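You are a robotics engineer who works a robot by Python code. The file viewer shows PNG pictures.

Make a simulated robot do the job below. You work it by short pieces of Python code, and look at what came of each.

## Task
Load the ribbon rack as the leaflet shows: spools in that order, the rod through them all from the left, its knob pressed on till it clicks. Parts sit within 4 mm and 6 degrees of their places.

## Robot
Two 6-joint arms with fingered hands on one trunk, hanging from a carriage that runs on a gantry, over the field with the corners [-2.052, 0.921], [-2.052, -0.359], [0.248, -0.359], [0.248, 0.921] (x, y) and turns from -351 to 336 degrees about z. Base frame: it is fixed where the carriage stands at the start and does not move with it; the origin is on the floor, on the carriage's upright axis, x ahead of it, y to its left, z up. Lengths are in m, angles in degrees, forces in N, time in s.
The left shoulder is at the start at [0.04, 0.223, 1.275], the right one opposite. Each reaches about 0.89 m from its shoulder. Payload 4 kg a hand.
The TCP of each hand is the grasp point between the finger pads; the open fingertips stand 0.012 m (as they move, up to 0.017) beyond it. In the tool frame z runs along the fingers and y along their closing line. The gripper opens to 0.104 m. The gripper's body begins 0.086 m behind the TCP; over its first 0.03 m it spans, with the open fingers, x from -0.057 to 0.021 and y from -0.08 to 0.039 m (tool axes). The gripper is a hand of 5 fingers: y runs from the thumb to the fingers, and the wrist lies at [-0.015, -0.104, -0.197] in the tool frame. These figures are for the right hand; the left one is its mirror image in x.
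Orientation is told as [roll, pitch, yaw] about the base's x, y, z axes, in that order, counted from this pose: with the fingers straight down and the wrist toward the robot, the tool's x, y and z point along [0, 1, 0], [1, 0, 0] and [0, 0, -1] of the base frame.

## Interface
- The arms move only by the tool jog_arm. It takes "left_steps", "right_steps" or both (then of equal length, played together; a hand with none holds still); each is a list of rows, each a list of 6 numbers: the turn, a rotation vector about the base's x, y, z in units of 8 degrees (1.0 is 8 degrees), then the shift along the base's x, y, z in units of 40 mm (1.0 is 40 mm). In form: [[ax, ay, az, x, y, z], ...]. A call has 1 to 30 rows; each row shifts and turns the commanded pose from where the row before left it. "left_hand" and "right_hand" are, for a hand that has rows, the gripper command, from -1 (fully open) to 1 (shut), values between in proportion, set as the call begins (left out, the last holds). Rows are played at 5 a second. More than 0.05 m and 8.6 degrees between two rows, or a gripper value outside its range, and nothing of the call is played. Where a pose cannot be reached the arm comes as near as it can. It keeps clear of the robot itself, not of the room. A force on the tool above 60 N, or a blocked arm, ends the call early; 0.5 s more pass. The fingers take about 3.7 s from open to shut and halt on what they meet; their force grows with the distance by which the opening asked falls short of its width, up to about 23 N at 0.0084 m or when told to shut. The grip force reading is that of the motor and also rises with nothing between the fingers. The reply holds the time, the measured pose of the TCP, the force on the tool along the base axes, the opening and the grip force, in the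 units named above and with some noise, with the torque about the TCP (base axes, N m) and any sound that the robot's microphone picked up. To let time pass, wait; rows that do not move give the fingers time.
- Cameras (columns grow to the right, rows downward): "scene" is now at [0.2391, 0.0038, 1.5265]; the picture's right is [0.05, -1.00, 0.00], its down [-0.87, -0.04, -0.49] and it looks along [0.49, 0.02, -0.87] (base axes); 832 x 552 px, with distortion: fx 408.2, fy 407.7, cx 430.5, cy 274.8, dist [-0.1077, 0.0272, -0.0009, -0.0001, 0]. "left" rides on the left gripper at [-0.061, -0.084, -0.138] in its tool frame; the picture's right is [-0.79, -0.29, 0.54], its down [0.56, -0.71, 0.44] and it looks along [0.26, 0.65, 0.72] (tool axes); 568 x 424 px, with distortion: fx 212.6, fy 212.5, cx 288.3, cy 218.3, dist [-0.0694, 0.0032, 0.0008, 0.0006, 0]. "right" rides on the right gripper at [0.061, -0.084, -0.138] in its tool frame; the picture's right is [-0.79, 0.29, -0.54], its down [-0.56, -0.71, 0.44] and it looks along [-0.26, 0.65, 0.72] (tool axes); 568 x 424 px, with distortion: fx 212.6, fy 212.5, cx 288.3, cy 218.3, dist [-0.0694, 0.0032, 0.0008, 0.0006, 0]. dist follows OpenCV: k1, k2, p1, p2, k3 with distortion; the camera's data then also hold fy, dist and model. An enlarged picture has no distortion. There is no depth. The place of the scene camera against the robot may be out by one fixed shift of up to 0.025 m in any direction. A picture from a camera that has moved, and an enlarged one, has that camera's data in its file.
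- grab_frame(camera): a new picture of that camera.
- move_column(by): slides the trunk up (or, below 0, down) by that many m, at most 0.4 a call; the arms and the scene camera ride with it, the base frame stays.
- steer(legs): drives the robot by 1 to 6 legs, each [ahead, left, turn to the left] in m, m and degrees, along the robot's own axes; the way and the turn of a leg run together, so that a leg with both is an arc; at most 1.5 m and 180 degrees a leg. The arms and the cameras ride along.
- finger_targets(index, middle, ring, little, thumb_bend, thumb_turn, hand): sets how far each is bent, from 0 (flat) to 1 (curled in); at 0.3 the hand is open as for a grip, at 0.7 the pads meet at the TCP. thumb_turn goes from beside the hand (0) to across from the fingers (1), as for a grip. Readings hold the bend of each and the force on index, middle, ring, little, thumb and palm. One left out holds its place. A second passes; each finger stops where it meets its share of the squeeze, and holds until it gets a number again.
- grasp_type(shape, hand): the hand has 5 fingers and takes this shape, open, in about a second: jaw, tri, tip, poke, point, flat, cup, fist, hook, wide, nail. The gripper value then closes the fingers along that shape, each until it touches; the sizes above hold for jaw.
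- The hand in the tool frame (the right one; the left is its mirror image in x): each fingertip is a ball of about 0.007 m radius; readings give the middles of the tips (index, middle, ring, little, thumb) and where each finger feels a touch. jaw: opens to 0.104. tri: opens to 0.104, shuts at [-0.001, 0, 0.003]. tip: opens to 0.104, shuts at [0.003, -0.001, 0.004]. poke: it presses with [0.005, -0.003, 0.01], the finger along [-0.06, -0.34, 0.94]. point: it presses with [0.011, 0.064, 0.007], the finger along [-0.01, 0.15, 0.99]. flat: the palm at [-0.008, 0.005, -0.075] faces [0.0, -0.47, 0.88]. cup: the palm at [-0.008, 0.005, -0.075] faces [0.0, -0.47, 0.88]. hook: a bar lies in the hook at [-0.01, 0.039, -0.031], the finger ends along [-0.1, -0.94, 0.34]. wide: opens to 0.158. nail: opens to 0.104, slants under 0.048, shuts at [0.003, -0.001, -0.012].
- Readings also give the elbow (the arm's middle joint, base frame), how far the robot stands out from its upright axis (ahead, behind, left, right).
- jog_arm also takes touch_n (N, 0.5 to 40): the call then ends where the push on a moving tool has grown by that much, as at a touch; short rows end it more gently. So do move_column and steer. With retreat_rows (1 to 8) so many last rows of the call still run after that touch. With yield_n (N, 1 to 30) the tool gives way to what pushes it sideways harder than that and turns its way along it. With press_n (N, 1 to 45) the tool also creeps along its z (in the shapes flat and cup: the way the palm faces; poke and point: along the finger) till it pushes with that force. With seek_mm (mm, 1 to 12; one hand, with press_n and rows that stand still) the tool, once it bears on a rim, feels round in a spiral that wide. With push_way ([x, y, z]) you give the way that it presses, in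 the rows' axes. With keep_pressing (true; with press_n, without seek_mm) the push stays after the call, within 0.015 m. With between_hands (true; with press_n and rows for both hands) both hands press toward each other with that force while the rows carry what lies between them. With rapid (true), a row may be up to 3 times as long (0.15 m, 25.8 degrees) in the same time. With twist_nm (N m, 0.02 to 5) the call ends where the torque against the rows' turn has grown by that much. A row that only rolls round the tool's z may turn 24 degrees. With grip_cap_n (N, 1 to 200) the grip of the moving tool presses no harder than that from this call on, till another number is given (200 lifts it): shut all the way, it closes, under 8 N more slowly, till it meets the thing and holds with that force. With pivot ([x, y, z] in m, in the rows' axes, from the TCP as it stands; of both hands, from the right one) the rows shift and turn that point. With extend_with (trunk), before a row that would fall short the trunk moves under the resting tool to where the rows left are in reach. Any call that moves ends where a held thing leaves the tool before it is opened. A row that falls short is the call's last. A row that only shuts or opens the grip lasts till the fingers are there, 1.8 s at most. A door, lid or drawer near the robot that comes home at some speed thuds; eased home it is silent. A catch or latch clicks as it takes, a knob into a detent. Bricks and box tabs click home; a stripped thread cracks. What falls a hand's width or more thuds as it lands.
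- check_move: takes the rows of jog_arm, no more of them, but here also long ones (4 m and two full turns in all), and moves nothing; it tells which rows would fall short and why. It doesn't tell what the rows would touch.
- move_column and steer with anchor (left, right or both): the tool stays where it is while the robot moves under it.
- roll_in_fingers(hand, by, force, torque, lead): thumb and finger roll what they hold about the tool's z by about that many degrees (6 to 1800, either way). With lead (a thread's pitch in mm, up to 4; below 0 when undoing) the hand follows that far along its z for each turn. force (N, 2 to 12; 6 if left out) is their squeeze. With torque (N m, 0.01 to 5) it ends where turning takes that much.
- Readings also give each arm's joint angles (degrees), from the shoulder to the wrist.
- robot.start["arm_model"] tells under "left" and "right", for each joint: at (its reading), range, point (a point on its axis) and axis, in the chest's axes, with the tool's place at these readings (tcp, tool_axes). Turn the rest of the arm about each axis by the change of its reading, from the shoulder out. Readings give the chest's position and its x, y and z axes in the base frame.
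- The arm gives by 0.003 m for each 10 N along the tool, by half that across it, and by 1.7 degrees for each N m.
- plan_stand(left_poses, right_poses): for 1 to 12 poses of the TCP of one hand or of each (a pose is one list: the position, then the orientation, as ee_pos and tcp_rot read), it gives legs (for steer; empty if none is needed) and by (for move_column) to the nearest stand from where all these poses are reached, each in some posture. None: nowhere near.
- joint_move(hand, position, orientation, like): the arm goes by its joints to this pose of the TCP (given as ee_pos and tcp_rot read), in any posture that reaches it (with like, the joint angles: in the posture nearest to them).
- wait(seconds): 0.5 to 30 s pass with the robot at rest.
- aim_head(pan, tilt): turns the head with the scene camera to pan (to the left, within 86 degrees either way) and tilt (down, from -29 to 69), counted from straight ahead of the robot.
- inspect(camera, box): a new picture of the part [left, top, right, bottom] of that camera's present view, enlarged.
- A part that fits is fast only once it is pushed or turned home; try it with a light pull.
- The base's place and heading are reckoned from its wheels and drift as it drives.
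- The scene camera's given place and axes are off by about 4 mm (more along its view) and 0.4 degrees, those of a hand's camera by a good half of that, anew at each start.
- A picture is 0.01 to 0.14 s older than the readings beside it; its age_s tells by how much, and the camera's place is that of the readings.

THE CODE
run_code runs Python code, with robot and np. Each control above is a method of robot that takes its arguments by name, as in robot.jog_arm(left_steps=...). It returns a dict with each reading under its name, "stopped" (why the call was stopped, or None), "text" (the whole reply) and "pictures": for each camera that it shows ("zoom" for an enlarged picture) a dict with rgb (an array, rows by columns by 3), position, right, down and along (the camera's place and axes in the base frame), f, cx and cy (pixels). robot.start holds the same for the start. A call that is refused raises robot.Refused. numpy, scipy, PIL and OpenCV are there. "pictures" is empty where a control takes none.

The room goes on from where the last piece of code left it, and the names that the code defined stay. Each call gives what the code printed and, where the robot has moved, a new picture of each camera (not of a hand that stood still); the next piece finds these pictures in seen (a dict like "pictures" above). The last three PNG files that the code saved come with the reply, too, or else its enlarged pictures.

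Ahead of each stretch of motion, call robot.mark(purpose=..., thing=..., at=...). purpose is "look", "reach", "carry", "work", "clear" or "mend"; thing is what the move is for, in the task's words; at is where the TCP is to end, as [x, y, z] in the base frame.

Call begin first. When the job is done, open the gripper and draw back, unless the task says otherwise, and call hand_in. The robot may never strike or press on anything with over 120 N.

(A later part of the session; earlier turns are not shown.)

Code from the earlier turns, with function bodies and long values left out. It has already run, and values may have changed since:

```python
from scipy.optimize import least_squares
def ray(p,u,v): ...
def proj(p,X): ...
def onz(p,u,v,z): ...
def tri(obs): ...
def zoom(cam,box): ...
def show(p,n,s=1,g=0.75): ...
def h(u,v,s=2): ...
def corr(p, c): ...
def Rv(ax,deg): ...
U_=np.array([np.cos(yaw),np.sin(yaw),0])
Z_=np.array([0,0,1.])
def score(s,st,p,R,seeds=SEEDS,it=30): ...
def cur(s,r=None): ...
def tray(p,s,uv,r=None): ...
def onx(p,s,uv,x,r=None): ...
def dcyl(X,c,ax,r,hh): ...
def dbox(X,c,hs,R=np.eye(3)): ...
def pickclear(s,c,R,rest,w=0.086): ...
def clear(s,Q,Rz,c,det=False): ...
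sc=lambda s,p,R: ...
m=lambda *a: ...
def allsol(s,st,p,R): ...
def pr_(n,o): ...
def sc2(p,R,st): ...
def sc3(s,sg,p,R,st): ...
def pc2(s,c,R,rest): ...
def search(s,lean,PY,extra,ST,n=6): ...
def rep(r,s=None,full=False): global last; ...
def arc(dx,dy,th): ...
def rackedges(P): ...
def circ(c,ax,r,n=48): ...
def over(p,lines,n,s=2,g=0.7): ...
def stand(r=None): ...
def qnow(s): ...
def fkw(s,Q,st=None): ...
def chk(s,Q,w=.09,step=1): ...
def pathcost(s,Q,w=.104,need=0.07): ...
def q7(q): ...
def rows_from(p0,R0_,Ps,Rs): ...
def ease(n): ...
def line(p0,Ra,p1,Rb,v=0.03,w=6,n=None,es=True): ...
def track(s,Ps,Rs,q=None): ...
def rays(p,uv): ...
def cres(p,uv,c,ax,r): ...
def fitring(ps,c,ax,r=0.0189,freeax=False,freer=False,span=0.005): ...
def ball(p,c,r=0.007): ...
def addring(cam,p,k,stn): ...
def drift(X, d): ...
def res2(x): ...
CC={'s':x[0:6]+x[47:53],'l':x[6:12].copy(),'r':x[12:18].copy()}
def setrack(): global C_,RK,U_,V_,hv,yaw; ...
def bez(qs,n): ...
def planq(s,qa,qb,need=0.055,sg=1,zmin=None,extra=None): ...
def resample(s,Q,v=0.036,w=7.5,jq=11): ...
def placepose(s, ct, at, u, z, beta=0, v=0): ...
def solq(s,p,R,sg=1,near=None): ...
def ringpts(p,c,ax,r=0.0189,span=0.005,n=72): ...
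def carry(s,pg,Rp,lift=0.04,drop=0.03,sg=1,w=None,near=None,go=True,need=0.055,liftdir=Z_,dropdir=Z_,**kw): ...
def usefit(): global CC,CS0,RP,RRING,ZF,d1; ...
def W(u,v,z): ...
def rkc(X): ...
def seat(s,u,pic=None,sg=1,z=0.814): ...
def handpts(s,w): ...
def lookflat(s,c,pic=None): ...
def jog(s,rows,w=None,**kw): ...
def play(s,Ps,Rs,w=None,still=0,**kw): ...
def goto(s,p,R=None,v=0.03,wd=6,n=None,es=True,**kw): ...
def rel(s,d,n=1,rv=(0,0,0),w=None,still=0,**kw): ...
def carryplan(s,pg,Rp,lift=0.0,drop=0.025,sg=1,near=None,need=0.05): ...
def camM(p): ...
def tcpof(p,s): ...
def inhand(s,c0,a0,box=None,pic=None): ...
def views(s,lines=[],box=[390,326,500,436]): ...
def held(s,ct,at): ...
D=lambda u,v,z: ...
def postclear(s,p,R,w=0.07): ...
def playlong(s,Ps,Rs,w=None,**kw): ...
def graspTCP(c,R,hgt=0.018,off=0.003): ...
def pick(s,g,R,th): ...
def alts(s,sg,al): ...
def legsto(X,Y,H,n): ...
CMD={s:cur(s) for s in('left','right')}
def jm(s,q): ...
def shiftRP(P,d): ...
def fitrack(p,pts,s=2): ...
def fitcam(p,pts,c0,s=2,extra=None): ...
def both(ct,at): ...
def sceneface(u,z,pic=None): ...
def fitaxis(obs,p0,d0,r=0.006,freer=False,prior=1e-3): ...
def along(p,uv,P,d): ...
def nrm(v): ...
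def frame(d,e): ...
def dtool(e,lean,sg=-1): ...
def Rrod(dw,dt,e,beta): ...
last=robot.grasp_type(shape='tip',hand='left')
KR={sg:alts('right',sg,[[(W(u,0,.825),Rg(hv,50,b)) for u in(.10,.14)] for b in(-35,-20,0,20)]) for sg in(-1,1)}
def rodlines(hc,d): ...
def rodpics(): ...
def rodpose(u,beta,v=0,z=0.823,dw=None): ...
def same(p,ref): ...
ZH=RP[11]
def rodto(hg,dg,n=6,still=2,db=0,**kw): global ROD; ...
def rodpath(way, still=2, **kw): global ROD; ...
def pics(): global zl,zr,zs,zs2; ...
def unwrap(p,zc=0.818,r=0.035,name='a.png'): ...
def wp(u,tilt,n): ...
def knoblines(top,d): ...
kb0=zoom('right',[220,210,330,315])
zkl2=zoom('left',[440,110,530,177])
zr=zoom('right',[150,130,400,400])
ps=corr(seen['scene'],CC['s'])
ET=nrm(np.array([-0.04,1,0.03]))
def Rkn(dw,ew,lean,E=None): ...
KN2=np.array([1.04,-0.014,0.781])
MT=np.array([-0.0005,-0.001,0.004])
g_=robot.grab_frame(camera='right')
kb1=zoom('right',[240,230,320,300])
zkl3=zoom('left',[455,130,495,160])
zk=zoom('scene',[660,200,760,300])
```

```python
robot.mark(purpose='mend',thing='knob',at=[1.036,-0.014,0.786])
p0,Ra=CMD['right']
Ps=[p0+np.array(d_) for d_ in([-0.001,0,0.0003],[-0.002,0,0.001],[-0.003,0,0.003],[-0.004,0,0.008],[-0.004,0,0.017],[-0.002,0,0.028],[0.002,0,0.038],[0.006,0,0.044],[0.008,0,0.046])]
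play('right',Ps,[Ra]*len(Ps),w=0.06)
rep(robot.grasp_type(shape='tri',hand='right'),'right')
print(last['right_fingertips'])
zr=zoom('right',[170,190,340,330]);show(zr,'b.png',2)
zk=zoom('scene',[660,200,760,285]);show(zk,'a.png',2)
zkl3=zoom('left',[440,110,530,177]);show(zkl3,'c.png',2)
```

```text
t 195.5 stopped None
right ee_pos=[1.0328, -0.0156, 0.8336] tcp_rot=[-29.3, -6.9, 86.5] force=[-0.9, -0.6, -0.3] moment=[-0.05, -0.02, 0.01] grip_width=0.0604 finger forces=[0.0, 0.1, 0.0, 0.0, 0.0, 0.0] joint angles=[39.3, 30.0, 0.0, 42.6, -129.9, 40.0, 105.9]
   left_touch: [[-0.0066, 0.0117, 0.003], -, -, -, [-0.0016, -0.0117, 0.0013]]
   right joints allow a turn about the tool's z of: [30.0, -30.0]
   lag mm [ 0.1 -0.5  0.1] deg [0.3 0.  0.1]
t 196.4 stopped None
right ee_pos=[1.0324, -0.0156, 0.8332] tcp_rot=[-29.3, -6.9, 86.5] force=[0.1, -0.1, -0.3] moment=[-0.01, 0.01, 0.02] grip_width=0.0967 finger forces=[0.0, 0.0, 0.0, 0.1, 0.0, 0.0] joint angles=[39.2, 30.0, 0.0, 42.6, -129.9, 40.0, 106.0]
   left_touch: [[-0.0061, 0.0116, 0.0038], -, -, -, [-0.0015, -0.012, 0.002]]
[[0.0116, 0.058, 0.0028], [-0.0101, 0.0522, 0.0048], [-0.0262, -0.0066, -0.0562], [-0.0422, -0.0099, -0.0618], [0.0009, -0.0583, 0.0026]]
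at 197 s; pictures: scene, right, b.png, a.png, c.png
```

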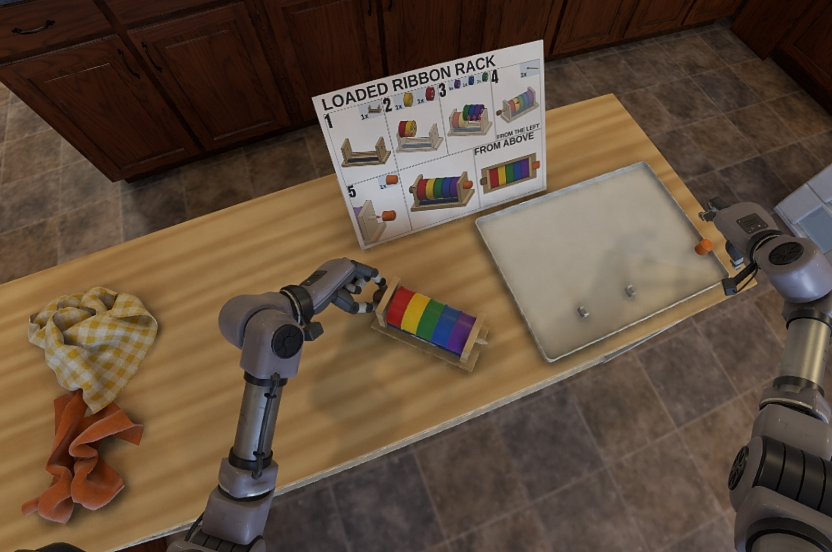

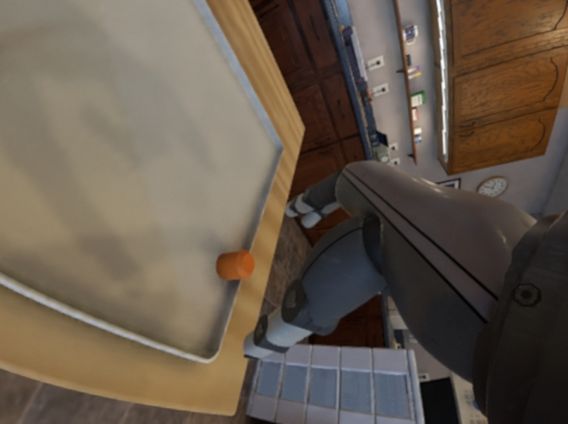

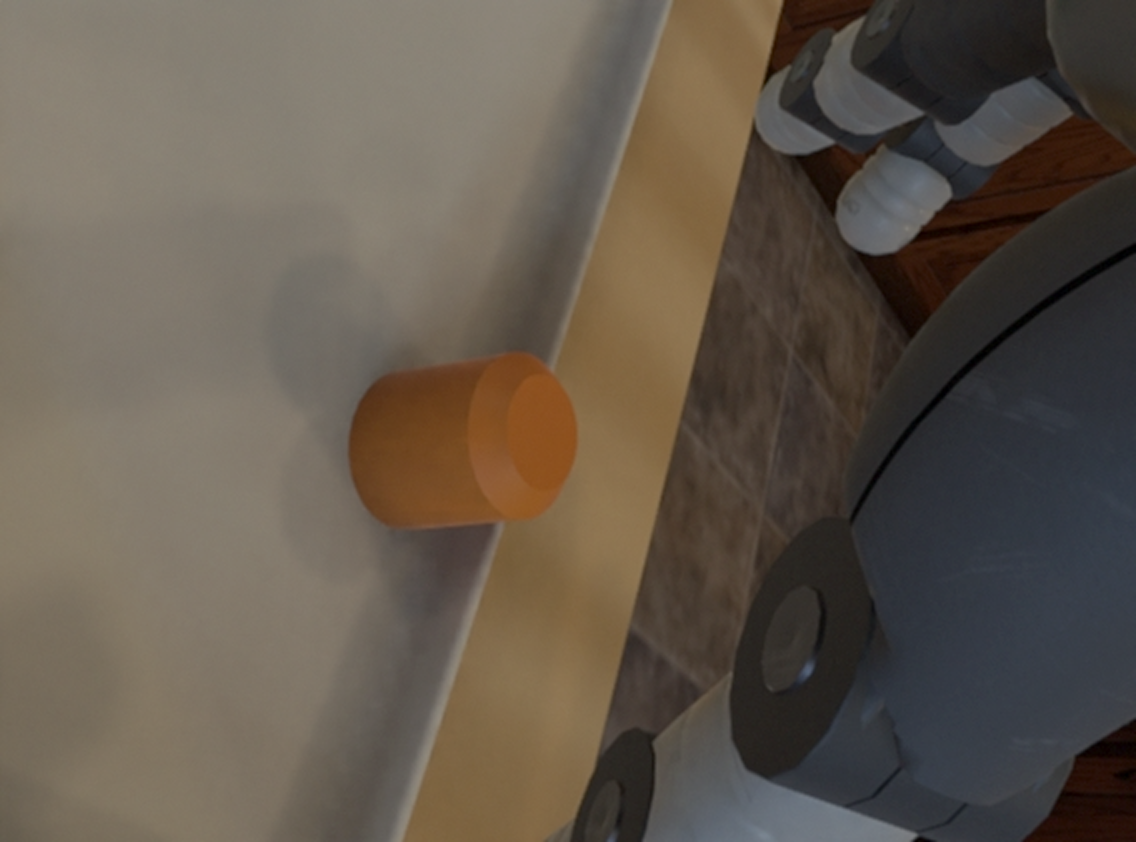

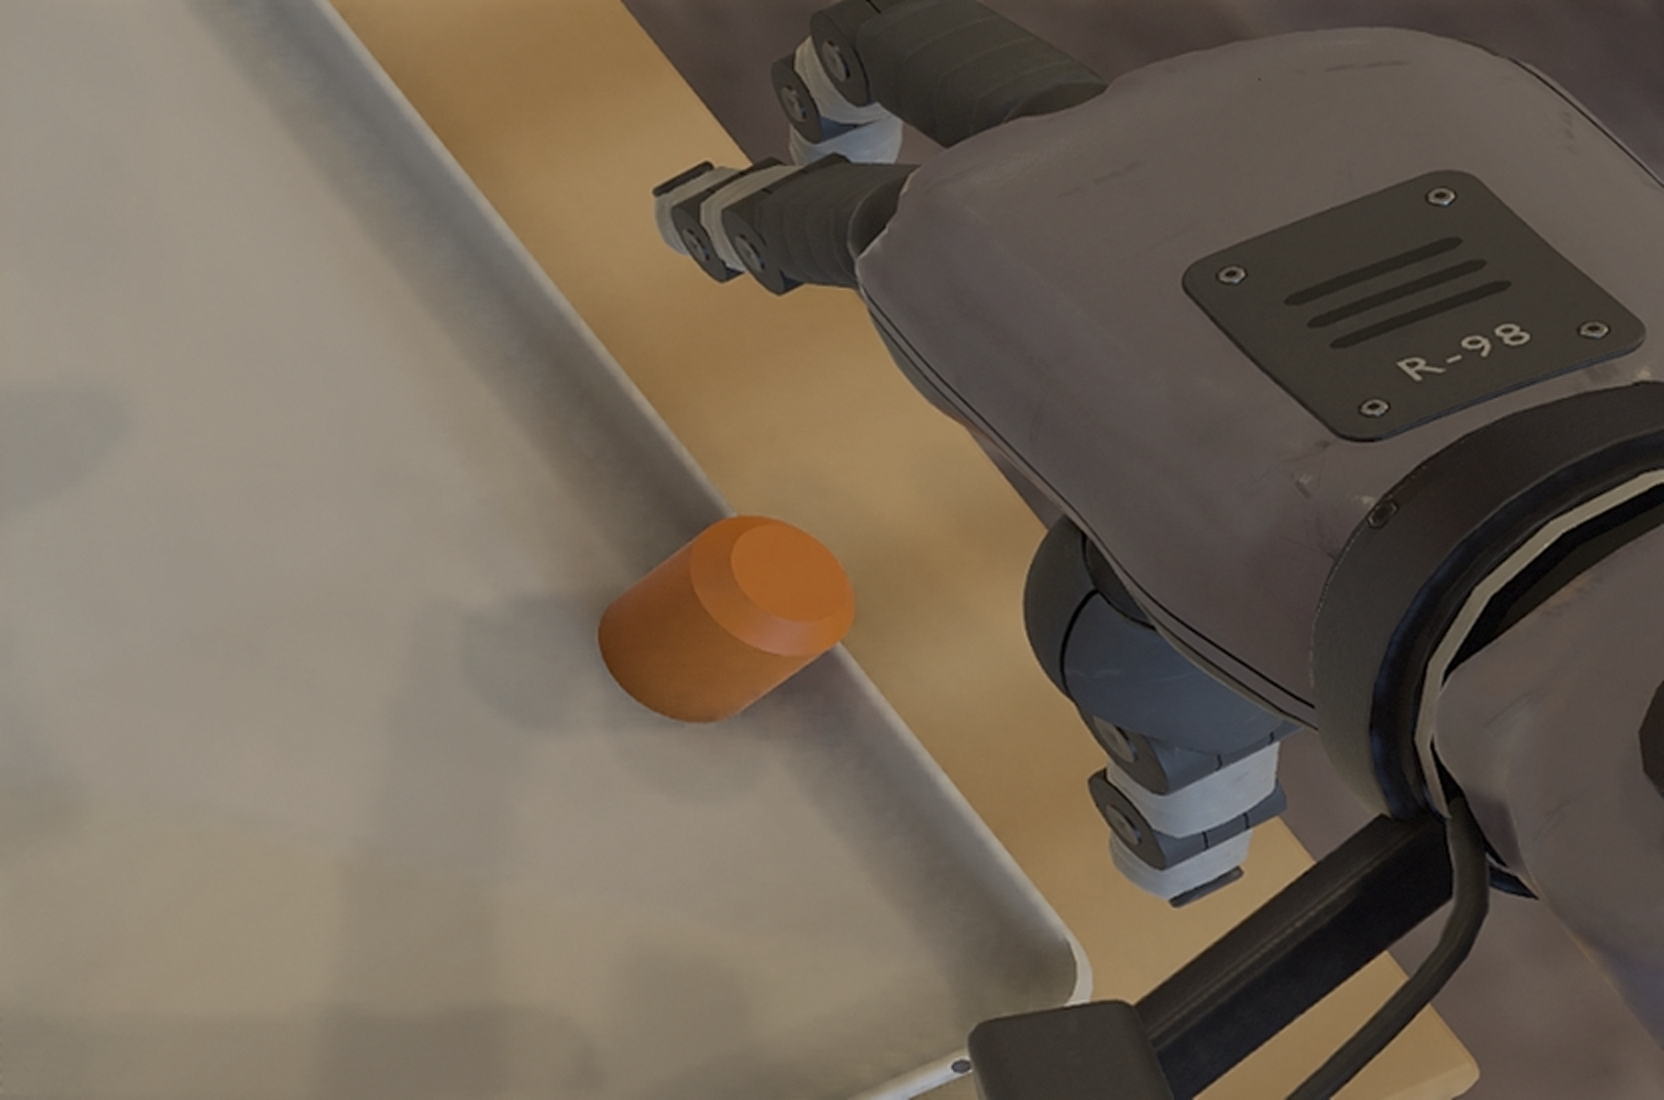

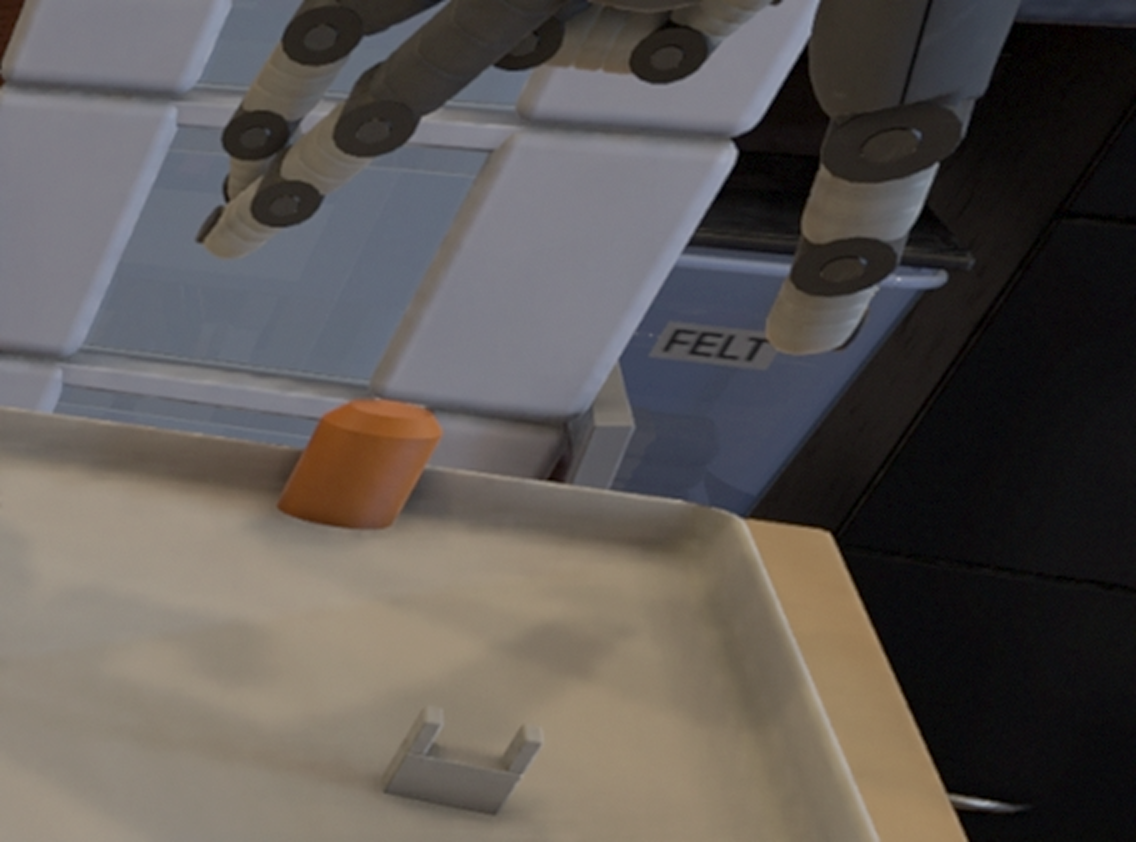

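```python
pk=corr(zk,CC['s']);pr2=corr(zr,CC['r']);pl_=corr(zkl3,CC['l']);pt,Rt=tcpof(zr,'right')
top,e1=tri([(pk,*h(790,573)),(pr2,*h(542,432))]);print('top',top,e1,tri([(pk,*h(790,573)),(pl_,*h(387,410))]))
md,e2=tri([(pk,*h(846,138)),(pr2,*h(877,213))]);print('middle',md,e2,pt+Rt@last['right_fingertips'][1])
for z in(0.776,0.779,0.782):
    print(z,'rim scene',onz(pk,*h(690,462),z),onz(pk,*h(900,726),z),'right',onz(pr2,*h(600,210),z),onz(pr2,*h(470,620),z),'left',onz(pl_,*h(250,440),z),onz(pl_,*h(520,478),z))
# knob size/depth from the right camera alone
def fitknob(ps,top,d,freeax=False):
    c=np.array(top,float);d=nrm(d);e1=nrm(np.cross(d,[.3,.5,.81]));e2=np.cross(d,e1)
    def un(x):return c+x[:3],nrm(d+(x[3]*e1+x[4]*e2)*50*freeax)
    def f(x):
        t,a=un(x);out=[]
        for p,kind,uv in ps:
            if kind=='side':
                o,v=ray(p,*h(*uv));n=np.cross(a,v);out.append((abs((o-t)@n)/np.linalg.norm(n)-KR)*p['f']/((t-p['position'])@p['along']))
            else:
                off,r={'top':(0,KR-.004),'ch':(.004,KR),'bot':(.028,KR)}[kind];L=proj(p,circ(t+off*a,a,r,720));out.append(np.linalg.norm(L-h(*uv),axis=1).min())
        return np.r_[out,x*20]
    s_=least_squares(f,np.zeros(5),x_scale=.001,diff_step=None);return (*un(s_.x),s_.fun[:-5].round(1))
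oK=[(pr2,'top',uv) for uv in[(508,435),(545,375),(541,488),(577,432)]]+[(pr2,'ch',uv) for uv in[(468,440),(518,352),(516,520)]]+[(pr2,'bot',uv) for uv in[(349,447),(362,398),(372,515)]]+[(pr2,'side',uv) for uv in[(430,366),(440,526)]]
oS=[(pk,'top',uv) for uv in[(731,562),(775,525),(848,585),(803,620)]]+[(pk,'ch',uv) for uv in[(748,516),(855,604),(795,655),(692,570)]]+[(pk,'bot',uv) for uv in[(598,636),(700,721),(635,696)]]
for KR in(0.0122,0.0125,0.0128):print(KR,fitknob(oK,top,-Z_)[::2],fitknob(oK+oS,top,-Z_)[::2])
```

```text
top [ 1.0373 -0.0084  0.7943] [0.0013074030545253653, 0.0013074030545255932] (array([ 1.0453, -0.0067,  0.788 ]), [0.0003285531524465356, 0.0003285531524465914])
middle [1.0578 0.0449 0.8348] [0.0007631745567509553, 0.0007631745567507362] [1.0481 0.0356 0.8378]
0.776 rim scene [1.0547 0.0191 0.776 ] [ 1.0554 -0.0347  0.776 ] right [1.0504 0.0534 0.776 ] [ 1.053 -0.03   0.776] left [1.0449 0.0189 0.776 ] [ 1.0461 -0.0402  0.776 ]
0.779 rim scene [1.0518 0.0184 0.779 ] [ 1.0525 -0.0352  0.779 ] right [1.0473 0.0501 0.779 ] [ 1.0498 -0.0315  0.779 ] left [1.032  0.0195 0.779 ] [ 1.0332 -0.0386  0.779 ]
0.782 rim scene [1.0489 0.0176 0.782 ] [ 1.0496 -0.0357  0.782 ] right [1.0442 0.0467 0.782 ] [ 1.0467 -0.033   0.782 ] left [1.0191 0.0201 0.782 ] [ 1.0203 -0.037   0.782 ]
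0.0122 (array([ 1.0337, -0.0101,  0.7964]), array([0.9, 1.2, 0.2, 0.1, 1. , 1. , 1.5, 1.5, 0.9, 0.5, 0.5, 0.7])) (array([ 1.036 , -0.0091,  0.7957]), array([ 4.6,  2.6,  0.6,  3. ,  4.9,  2.9,  2. ,  3.1,  3.5,  2.2,  2.7, -0.2,  0.1,  4.7,  6.4,  1.5,  4.4,  5.3,  0.8,  1.4,  0.2,  1.4,  3.3]))
0.0125 (array([ 1.0357, -0.0087,  0.7944]), array([0.4, 0.7, 0.4, 0.2, 0.7, 0.6, 1.1, 0.9, 0.5, 0.1, 0.2, 0.4])) (array([ 1.0363, -0.0089,  0.7955]), array([ 4.3,  1.9,  0.2,  3.8,  4.6,  2.3,  1. ,  2.9,  3.3,  1.7,  2. , -1.2,  1. ,  3.4,  5.3,  1.8,  3. ,  4.2,  1. ,  2.2,  1. ,  1.7,  3.5]))
0.0128 (array([ 1.0376, -0.0073,  0.7925]), array([ 0.2,  0.2,  0.9,  0.2,  0.4,  0.2,  0.9,  0.3,  0.2,  0.3, -0.3,  0.1])) (array([ 1.0367, -0.0087,  0.7953]), array([ 4.1,  1.3,  1.1,  4.6,  4.4,  1.7,  0.2,  2.8,  3.1,  1.2,  1.4, -2.3,  1.7,  2. ,  4.1,  2. ,  1.7,  3. ,  1.3,  2.9,  1.7,  2. ,  3.6]))
at 197 s; pictures: none, as the robot has not moved
```

```python
KR=0.0127
KN2=np.array([1.0378,-0.008,0.7652+0.0148]);MT=np.array([-0.001,0,0.004]);ET=nrm(np.array([-0.04,1,0.035]))
for lean in(58,60,62,64,66):
    for hd in(80,85,90):
        R=Rkn(-Z_,Rv(Z_,hd)@[1,0,0],lean);g=KN2-R@MT
        pr_((lean,hd),[a for a in allsol('right',stand(),g,R) if a[0][4]>0]);print('      ',[(g+R@np.array(t)).round(4).tolist() for t in([.0075,.026,.0045],[-.01,.026,.0045],[0,-.028,.003])])
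```

```text
(58, 80) [44, 25, 30, -142, 33, 107] m22 c100
       [[1.0341, 0.0187, 0.7753], [1.0488, 0.0168, 0.7846], [1.033, -0.0356, 0.7801]]
   (58, 85) [45, 26, 27, -133, 33, 95] m25 c99
       [[1.0318, 0.0183, 0.7753], [1.0466, 0.0177, 0.7846], [1.0354, -0.0359, 0.7801]]
   (58, 90) [46, 26, 23, -125, 34, 84] m21 c95
       [[1.0295, 0.0176, 0.7753], [1.0443, 0.0183, 0.7846], [1.0379, -0.036, 0.7801]]
   (60, 80) [46, 26, 27, -139, 33, 106] m25 c102
       [[1.0339, 0.0187, 0.7756], [1.049, 0.0168, 0.7843], [1.033, -0.0356, 0.7801]]
   (60, 85) [47, 26, 24, -131, 34, 94] m22 c100
       [[1.0316, 0.0183, 0.7756], [1.0467, 0.0177, 0.7843], [1.0354, -0.0359, 0.7801]]
   (60, 90) [49, 26, 19, -123, 35, 82] m17 c96
       [[1.0293, 0.0176, 0.7756], [1.0445, 0.0183, 0.7843], [1.0379, -0.036, 0.7801]]
   (62, 80) [48, 26, 24, -137, 34, 104] m22 c103
       [[1.0338, 0.0187, 0.7759], [1.0491, 0.0168, 0.7841], [1.033, -0.0356, 0.7801]]
   (62, 85) [49, 26, 20, -129, 35, 92] m18 c101
       [[1.0315, 0.0183, 0.7759], [1.0469, 0.0176, 0.7841], [1.0355, -0.0359, 0.7801]]
   (62, 90) [51, 26, 14, -122, 36, 80] m12 c97
       [[1.0292, 0.0176, 0.7759], [1.0446, 0.0183, 0.7841], [1.0379, -0.036, 0.7801]]
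   (64, 80) [50, 26, 20, -135, 34, 101] m18 c105
       [[1.0336, 0.0188, 0.7762], [1.0492, 0.0167, 0.7839], [1.033, -0.0356, 0.7801]]
   (64, 85) [52, 26, 15, -127, 35, 89] m13 c102
       [[1.0313, 0.0183, 0.7762], [1.047, 0.0176, 0.7839], [1.0355, -0.0359, 0.7801]]
   (64, 90) [57, 26, 4, -118, 35, 73] m2 c97
       [[1.0291, 0.0176, 0.7762], [1.0448, 0.0183, 0.7839], [1.0379, -0.036, 0.7801]]
   (66, 80) [52, 26, 15, -132, 34, 98] m13 c106
       [[1.0335, 0.0188, 0.7765], [1.0494, 0.0167, 0.7836], [1.033, -0.0356, 0.7801]]
   (66, 85) [56, 26, 6, -123, 34, 84] m4 c101
       [[1.0312, 0.0183, 0.7765], [1.0472, 0.0176, 0.7836], [1.0355, -0.0359, 0.7801]]
   (66, 90) 
       [[1.0289, 0.0176, 0.7765], [1.0449, 0.0183, 0.7836], [1.0379, -0.036, 0.7801]]
at 197 s; pictures: none, as the robot has not moved
```

```python
LEAN=60;RKp=Rkn(-Z_,Rv(Z_,83.5)@[1,0,0],LEAN);gk=KN2-RKp@MT
robot.mark(purpose='reach',thing='knob',at=[float(v) for v in gk])
goto('right',gk+[0.0005,0,0.0005],RKp,n=11,w=0.040,still=2)
zr=zoom('right',[200,190,350,320]);zk=zoom('scene',[660,200,760,285]);zkl3=zoom('left',[445,120,505,165])
pk=corr(zk,CC['s']);pr2=corr(zr,CC['r']);pt,Rt=tcpof(zr,'right')
FT=[pt+Rt@np.array(last['right_fingertips'][i]) for i in(0,1,4)];print(FT,pt+Rt@MT,last['right_fingertips'],stand())
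over(pr2,knoblines(top,-Z_)+[ball(pr2,f) for f in FT],'b.png');over(pk,knoblines(top,-Z_)+[ball(pk,f) for f in FT],'a.png');show(zkl3,'c.png',2)
```

```text
t 200.2 stopped None
right ee_pos=[1.0343, -0.008, 0.7832] tcp_rot=[-29.8, -0.6, 86.6] force=[0.1, 0.2, 0.3] moment=[-0.03, -0.01, 0.05] grip_width=0.0407 finger forces=[0.1, 0.1, 0.1, 0.0, 0.0, 0.1] joint angles=[46.7, 25.9, 0.0, 24.4, -132.7, 33.7, 96.8]
   left_mean force: [-1.24, 0.8, -0.4]
   left_touch: [[-0.0056, 0.0108, 0.0024], -, -, -, [-0.002, -0.0114, 0.0019]]
   right_mean force: [0.34, 0.32, -0.13]
   right joints allow a turn about the tool's z of: [20.0, -10.0]
   lag mm [-1.1 -0.1 -0.3] deg [0.  0.3 0.1]
[array([1.0325, 0.0193, 0.7757]), array([1.0477, 0.0176, 0.7842]), array([ 1.0359, -0.0354,  0.7795])] [ 1.0388 -0.0078  0.78  ] [[0.0082, 0.0266, 0.0042], [-0.0093, 0.0259, 0.0044], [-0.0254, -0.0065, -0.0549], [-0.0422, -0.0099, -0.0618], [0.0002, -0.0277, 0.0035]] [ 0.2445 -0.3348 56.1431 -0.0443]
at 200 s; pictures: scene, right, b.png, a.png, c.png
```

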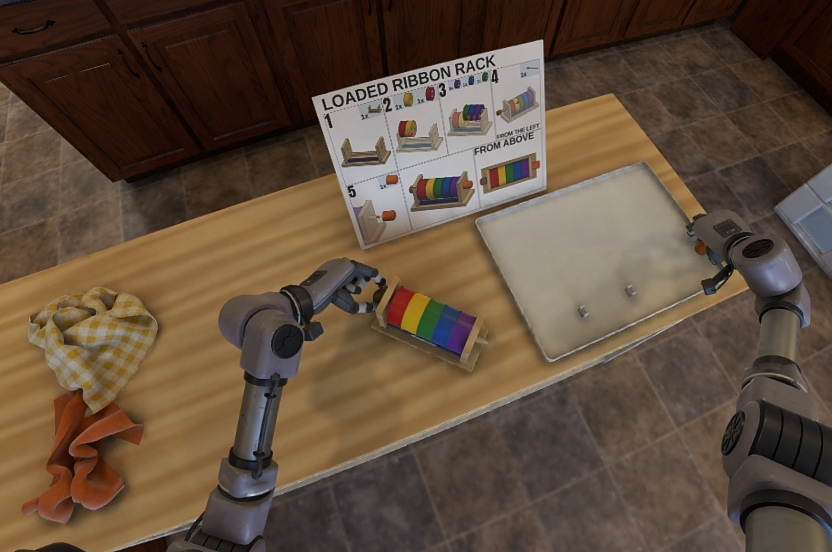

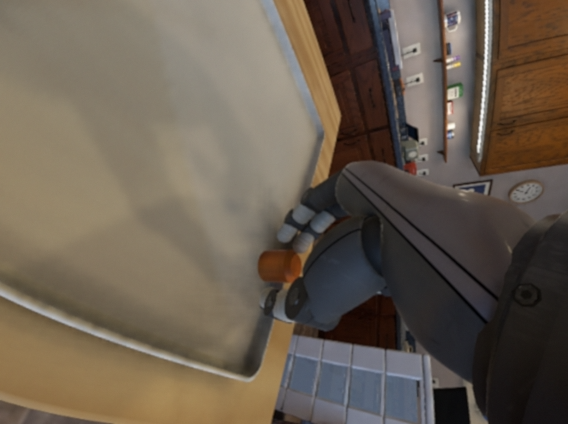

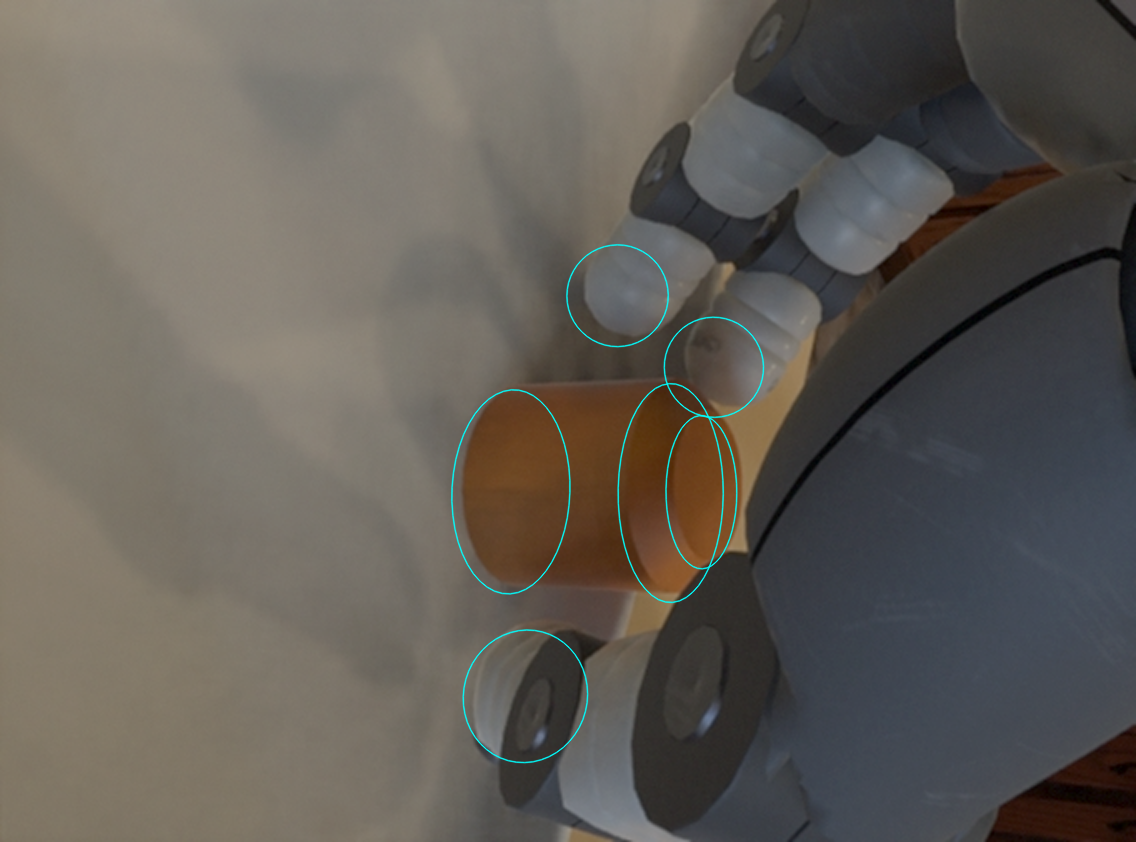

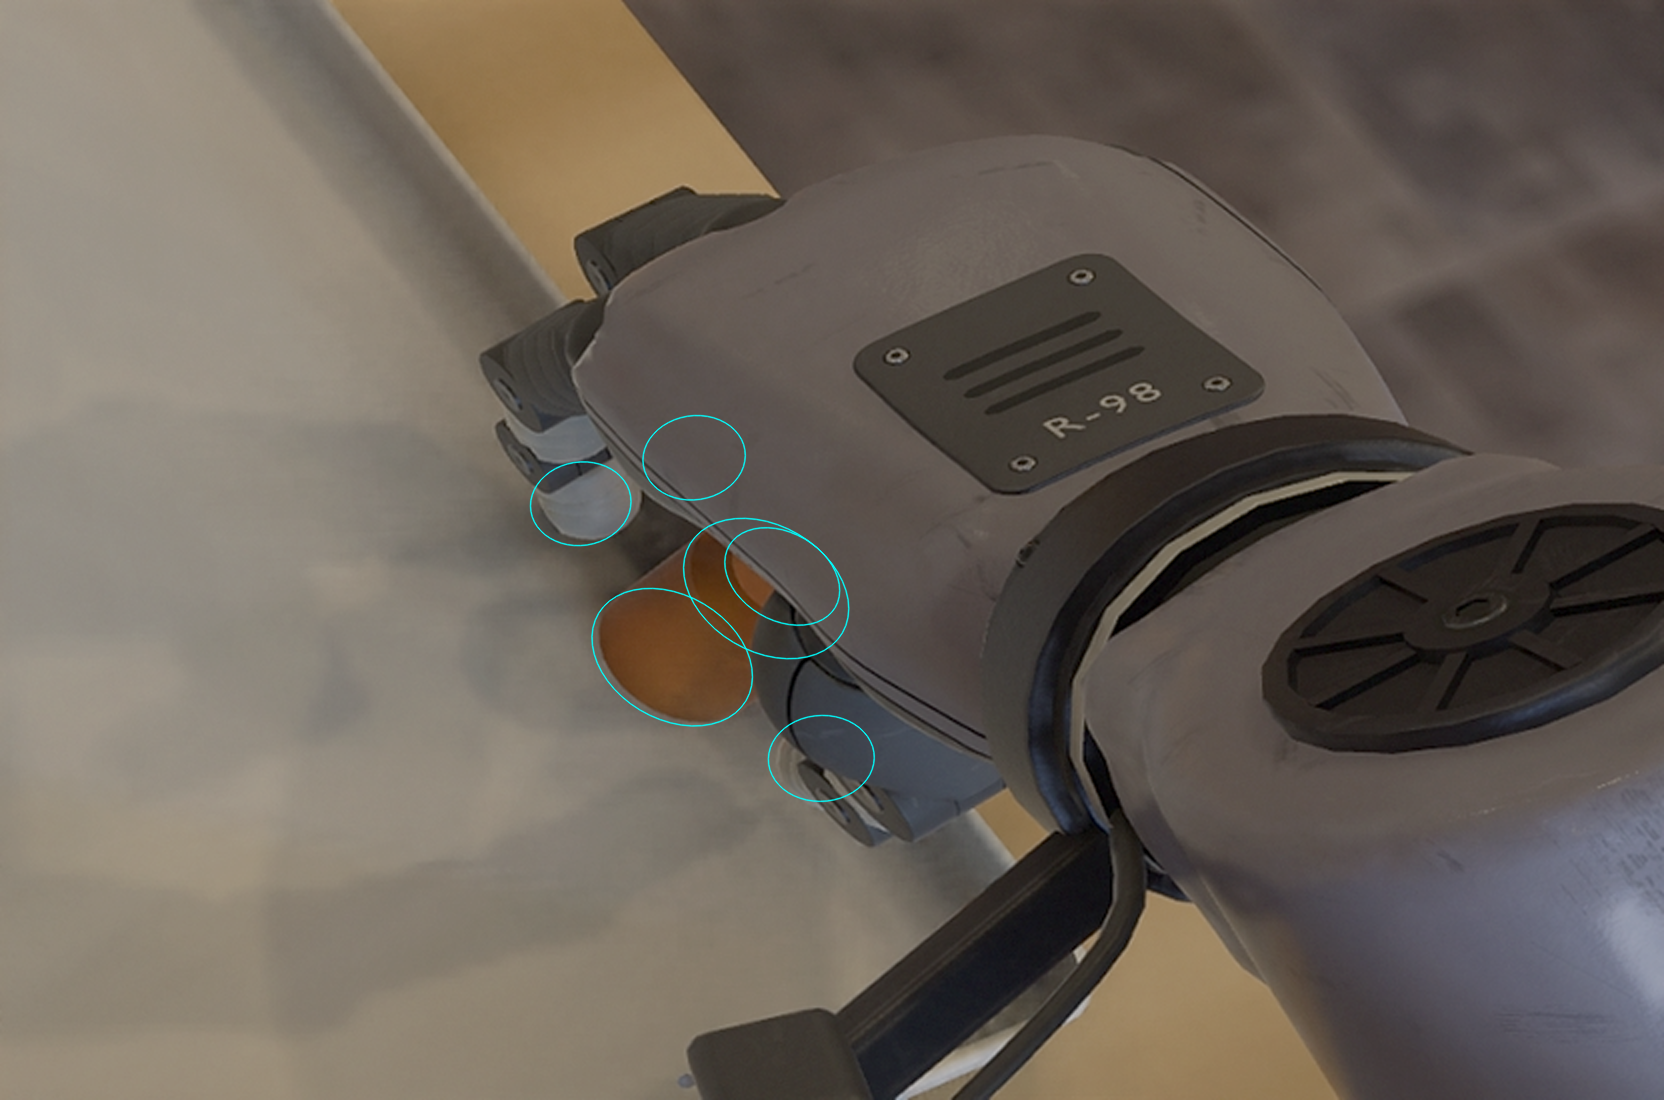

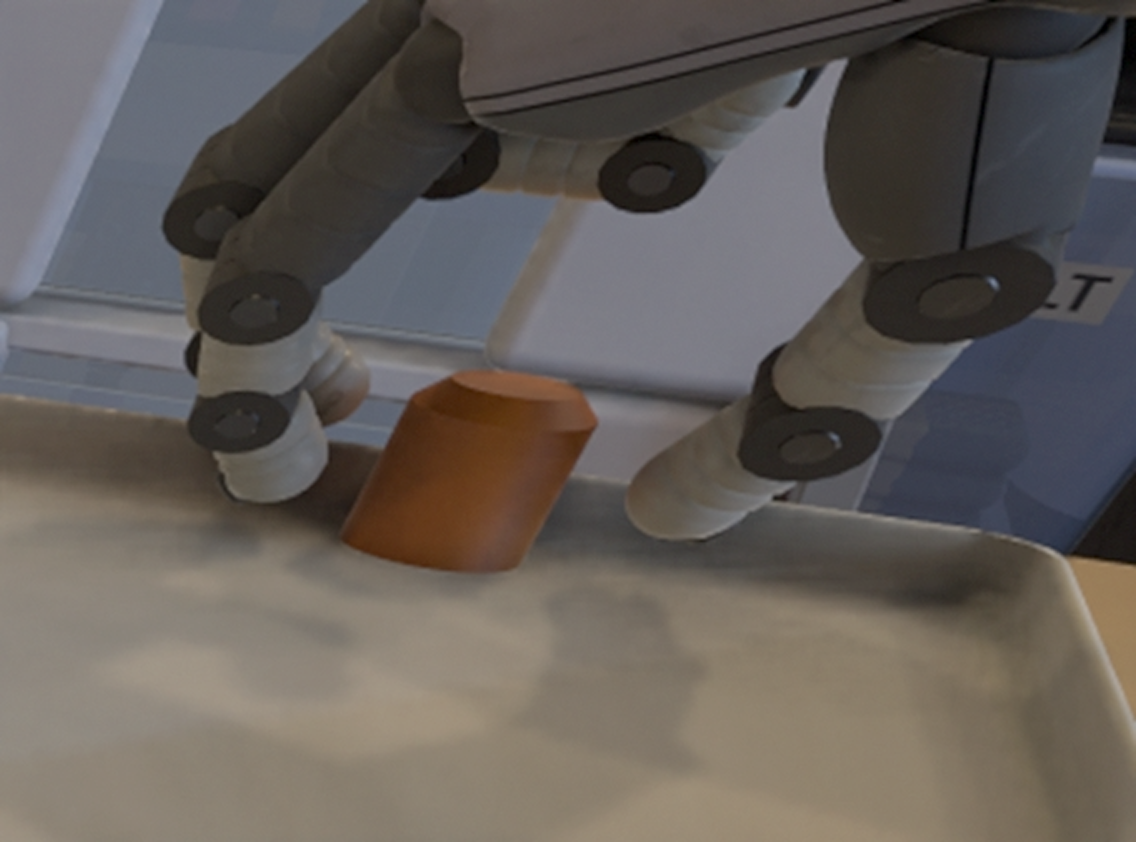

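```python
rel('right',[0.0003,0,-0.0032],n=2,w=0.033)
rel('right',[0,0,0],n=1,w=0,still=3,grip_cap_n=5)
print(last['right_fingertips'])
kb0=zoom('right',[220,210,330,315]);show(kb0,'b.png',2);zkl3=zoom('left',[445,120,505,165]);show(zkl3,'c.png',2)
```

```text
t 201.1 stopped None
right ee_pos=[1.0343, -0.0066, 0.7804] tcp_rot=[-29.8, -0.7, 86.7] force=[-0.7, 0.2, 1.1] moment=[0.04, -0.03, 0.03] grip_width=0.0332 finger forces=[0.0, 2.1, 0.1, 0.0, 0.0, 0.0] joint angles=[47.3, 25.6, 0.0, 22.5, -131.6, 32.7, 95.0]
   left_touch: [[-0.0062, 0.0115, 0.0034], -, -, -, [-0.0019, -0.0126, 0.0023]]
   right_touch: [-, [-0.0107, 0.0197, 0.0106], -, -, -]
   right joints allow a turn about the tool's z of: [30.0, -10.0]
   lag mm [-1.4  1.3  0.1] deg [0.1 0.2 0.2]
t 202.7 stopped None
right ee_pos=[1.0353, -0.0073, 0.7799] tcp_rot=[-29.8, -0.9, 86.7] force=[-2.0, 1.4, 2.0] moment=[0.04, -0.01, -0.02] grip_width=0.0181 finger forces=[2.9, 5.5, 0.0, 0.0, 5.0, 0.1] joint angles=[47.2, 25.6, 0.0, 22.7, -131.6, 32.7, 95.1]
   left_mean force: [-1.07, 0.61, -0.63]
   left_touch: [[-0.0067, 0.0108, 0.0031], -, -, -, [-0.0014, -0.0119, 0.002]]
   right_mean force: [-1.5, 0.8, 2.7]
   right_touch: [[0.0053, 0.0118, 0.0058], [-0.0099, 0.0127, 0.0071], -, -, [-0.0018, -0.012, 0.0039]]
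   right joints allow a turn about the tool's z of: [30.0, -10.0]
   lag mm [-0.4  0.6 -0.4] deg [0.3 0.2 0.2]
[[0.0076, 0.0163, 0.0041], [-0.0102, 0.0161, 0.0038], [-0.0256, -0.0068, -0.0613], [-0.0424, -0.0105, -0.0665], [-0.0001, -0.0169, 0.0031]]
at 203 s; pictures: scene, right, b.png, c.png
```

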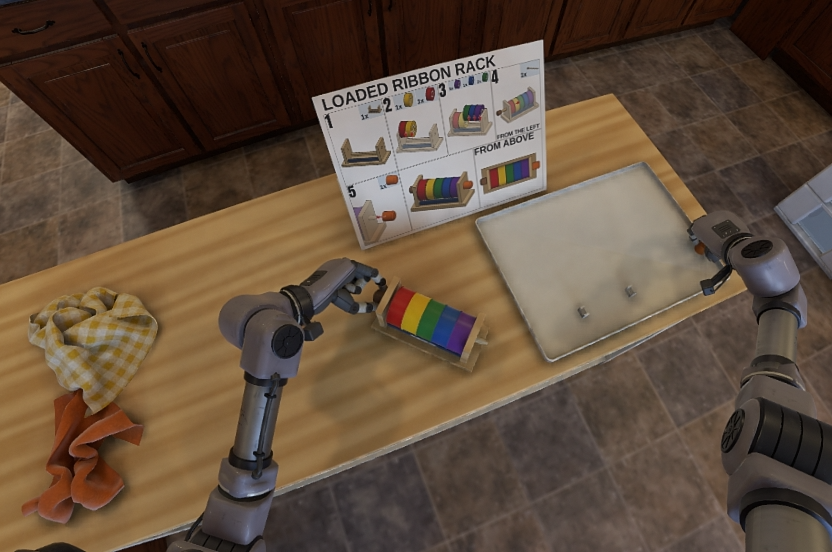

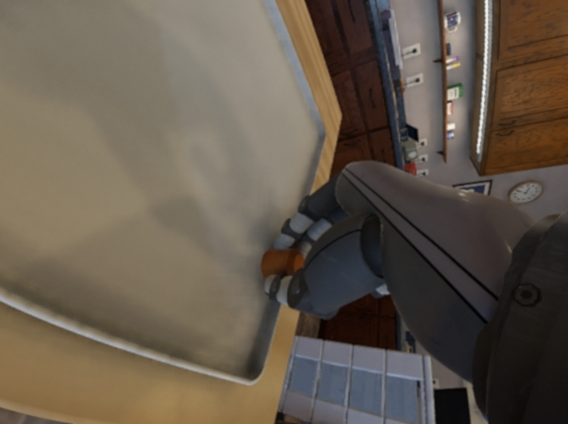

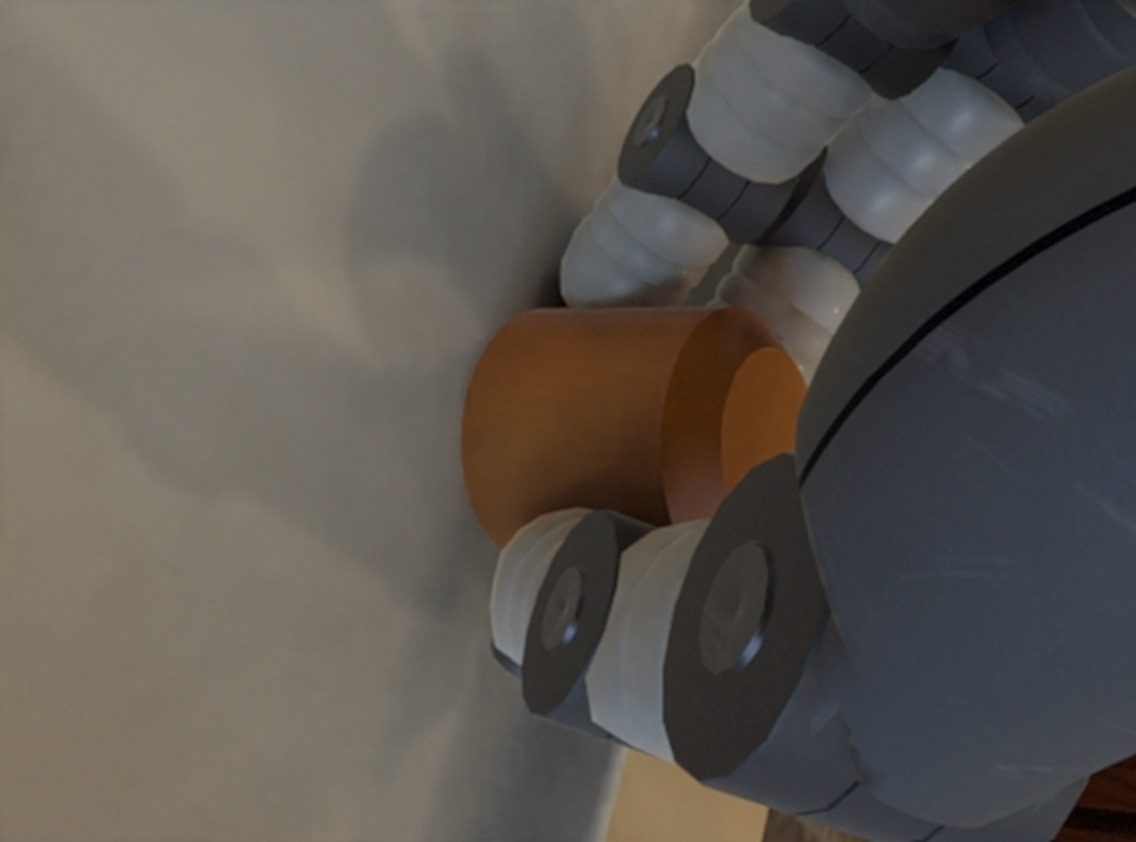

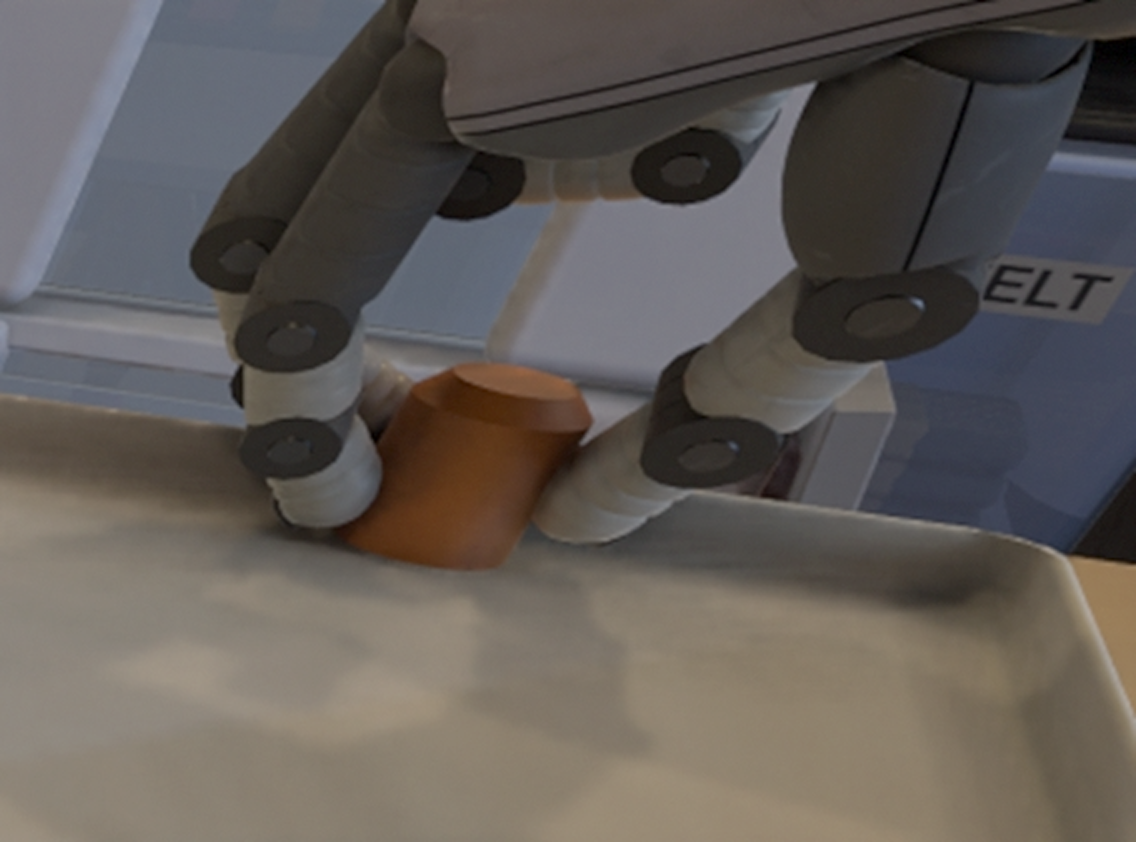

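```python
robot.mark(purpose='carry',thing='knob',at=[float(v) for v in W(0.13,0,ZH)])
p0,Ra=CMD['right']
Ps=[p0+np.array(d_) for d_ in([-0.0003,0,0.002],[-0.001,0,0.007],[-0.003,0,0.015],[-0.006,0,0.025],[-0.011,-0.001,0.034],[-0.016,-0.002,0.040])]
play('right',Ps,[Ra]*len(Ps),still=1)
print(last['right_fingertips'])
kb1=zoom('right',[220,210,330,315]);show(kb1,'b.png',2);zkl3=zoom('left',[445,105,505,150]);show(zkl3,'c.png',2)
```

```text
t 204.4 stopped None
right ee_pos=[1.0196, -0.011, 0.8208] tcp_rot=[-29.8, -0.8, 86.7] force=[0.2, 0.3, 0.5] moment=[-0.02, 0.05, 0.0] grip_width=0.0174 finger forces=[1.9, 2.0, 0.0, 0.0, 3.7, 0.0] joint angles=[40.1, 28.1, 0.0, 44.2, -140.8, 44.0, 111.9]
   left_touch: [[-0.0064, 0.0113, 0.0031], -, -, -, [-0.0019, -0.012, 0.0014]]
   right_touch: [[0.005, 0.0121, 0.0062], [-0.0088, 0.0112, 0.0031], -, -, [-0.0021, -0.0118, 0.0035]]
   right joints allow a turn about the tool's z of: [20.0, -30.0]
   lag mm [-0.1 -1.1  0.5] deg [0.2 0.2 0.2]
[[0.0076, 0.0163, 0.0041], [-0.0105, 0.017, 0.0047], [-0.0274, -0.005, -0.0632], [-0.0414, -0.0079, -0.0681], [0.0, -0.0171, 0.0028]]
at 204 s; pictures: scene, right, b.png, c.png
```

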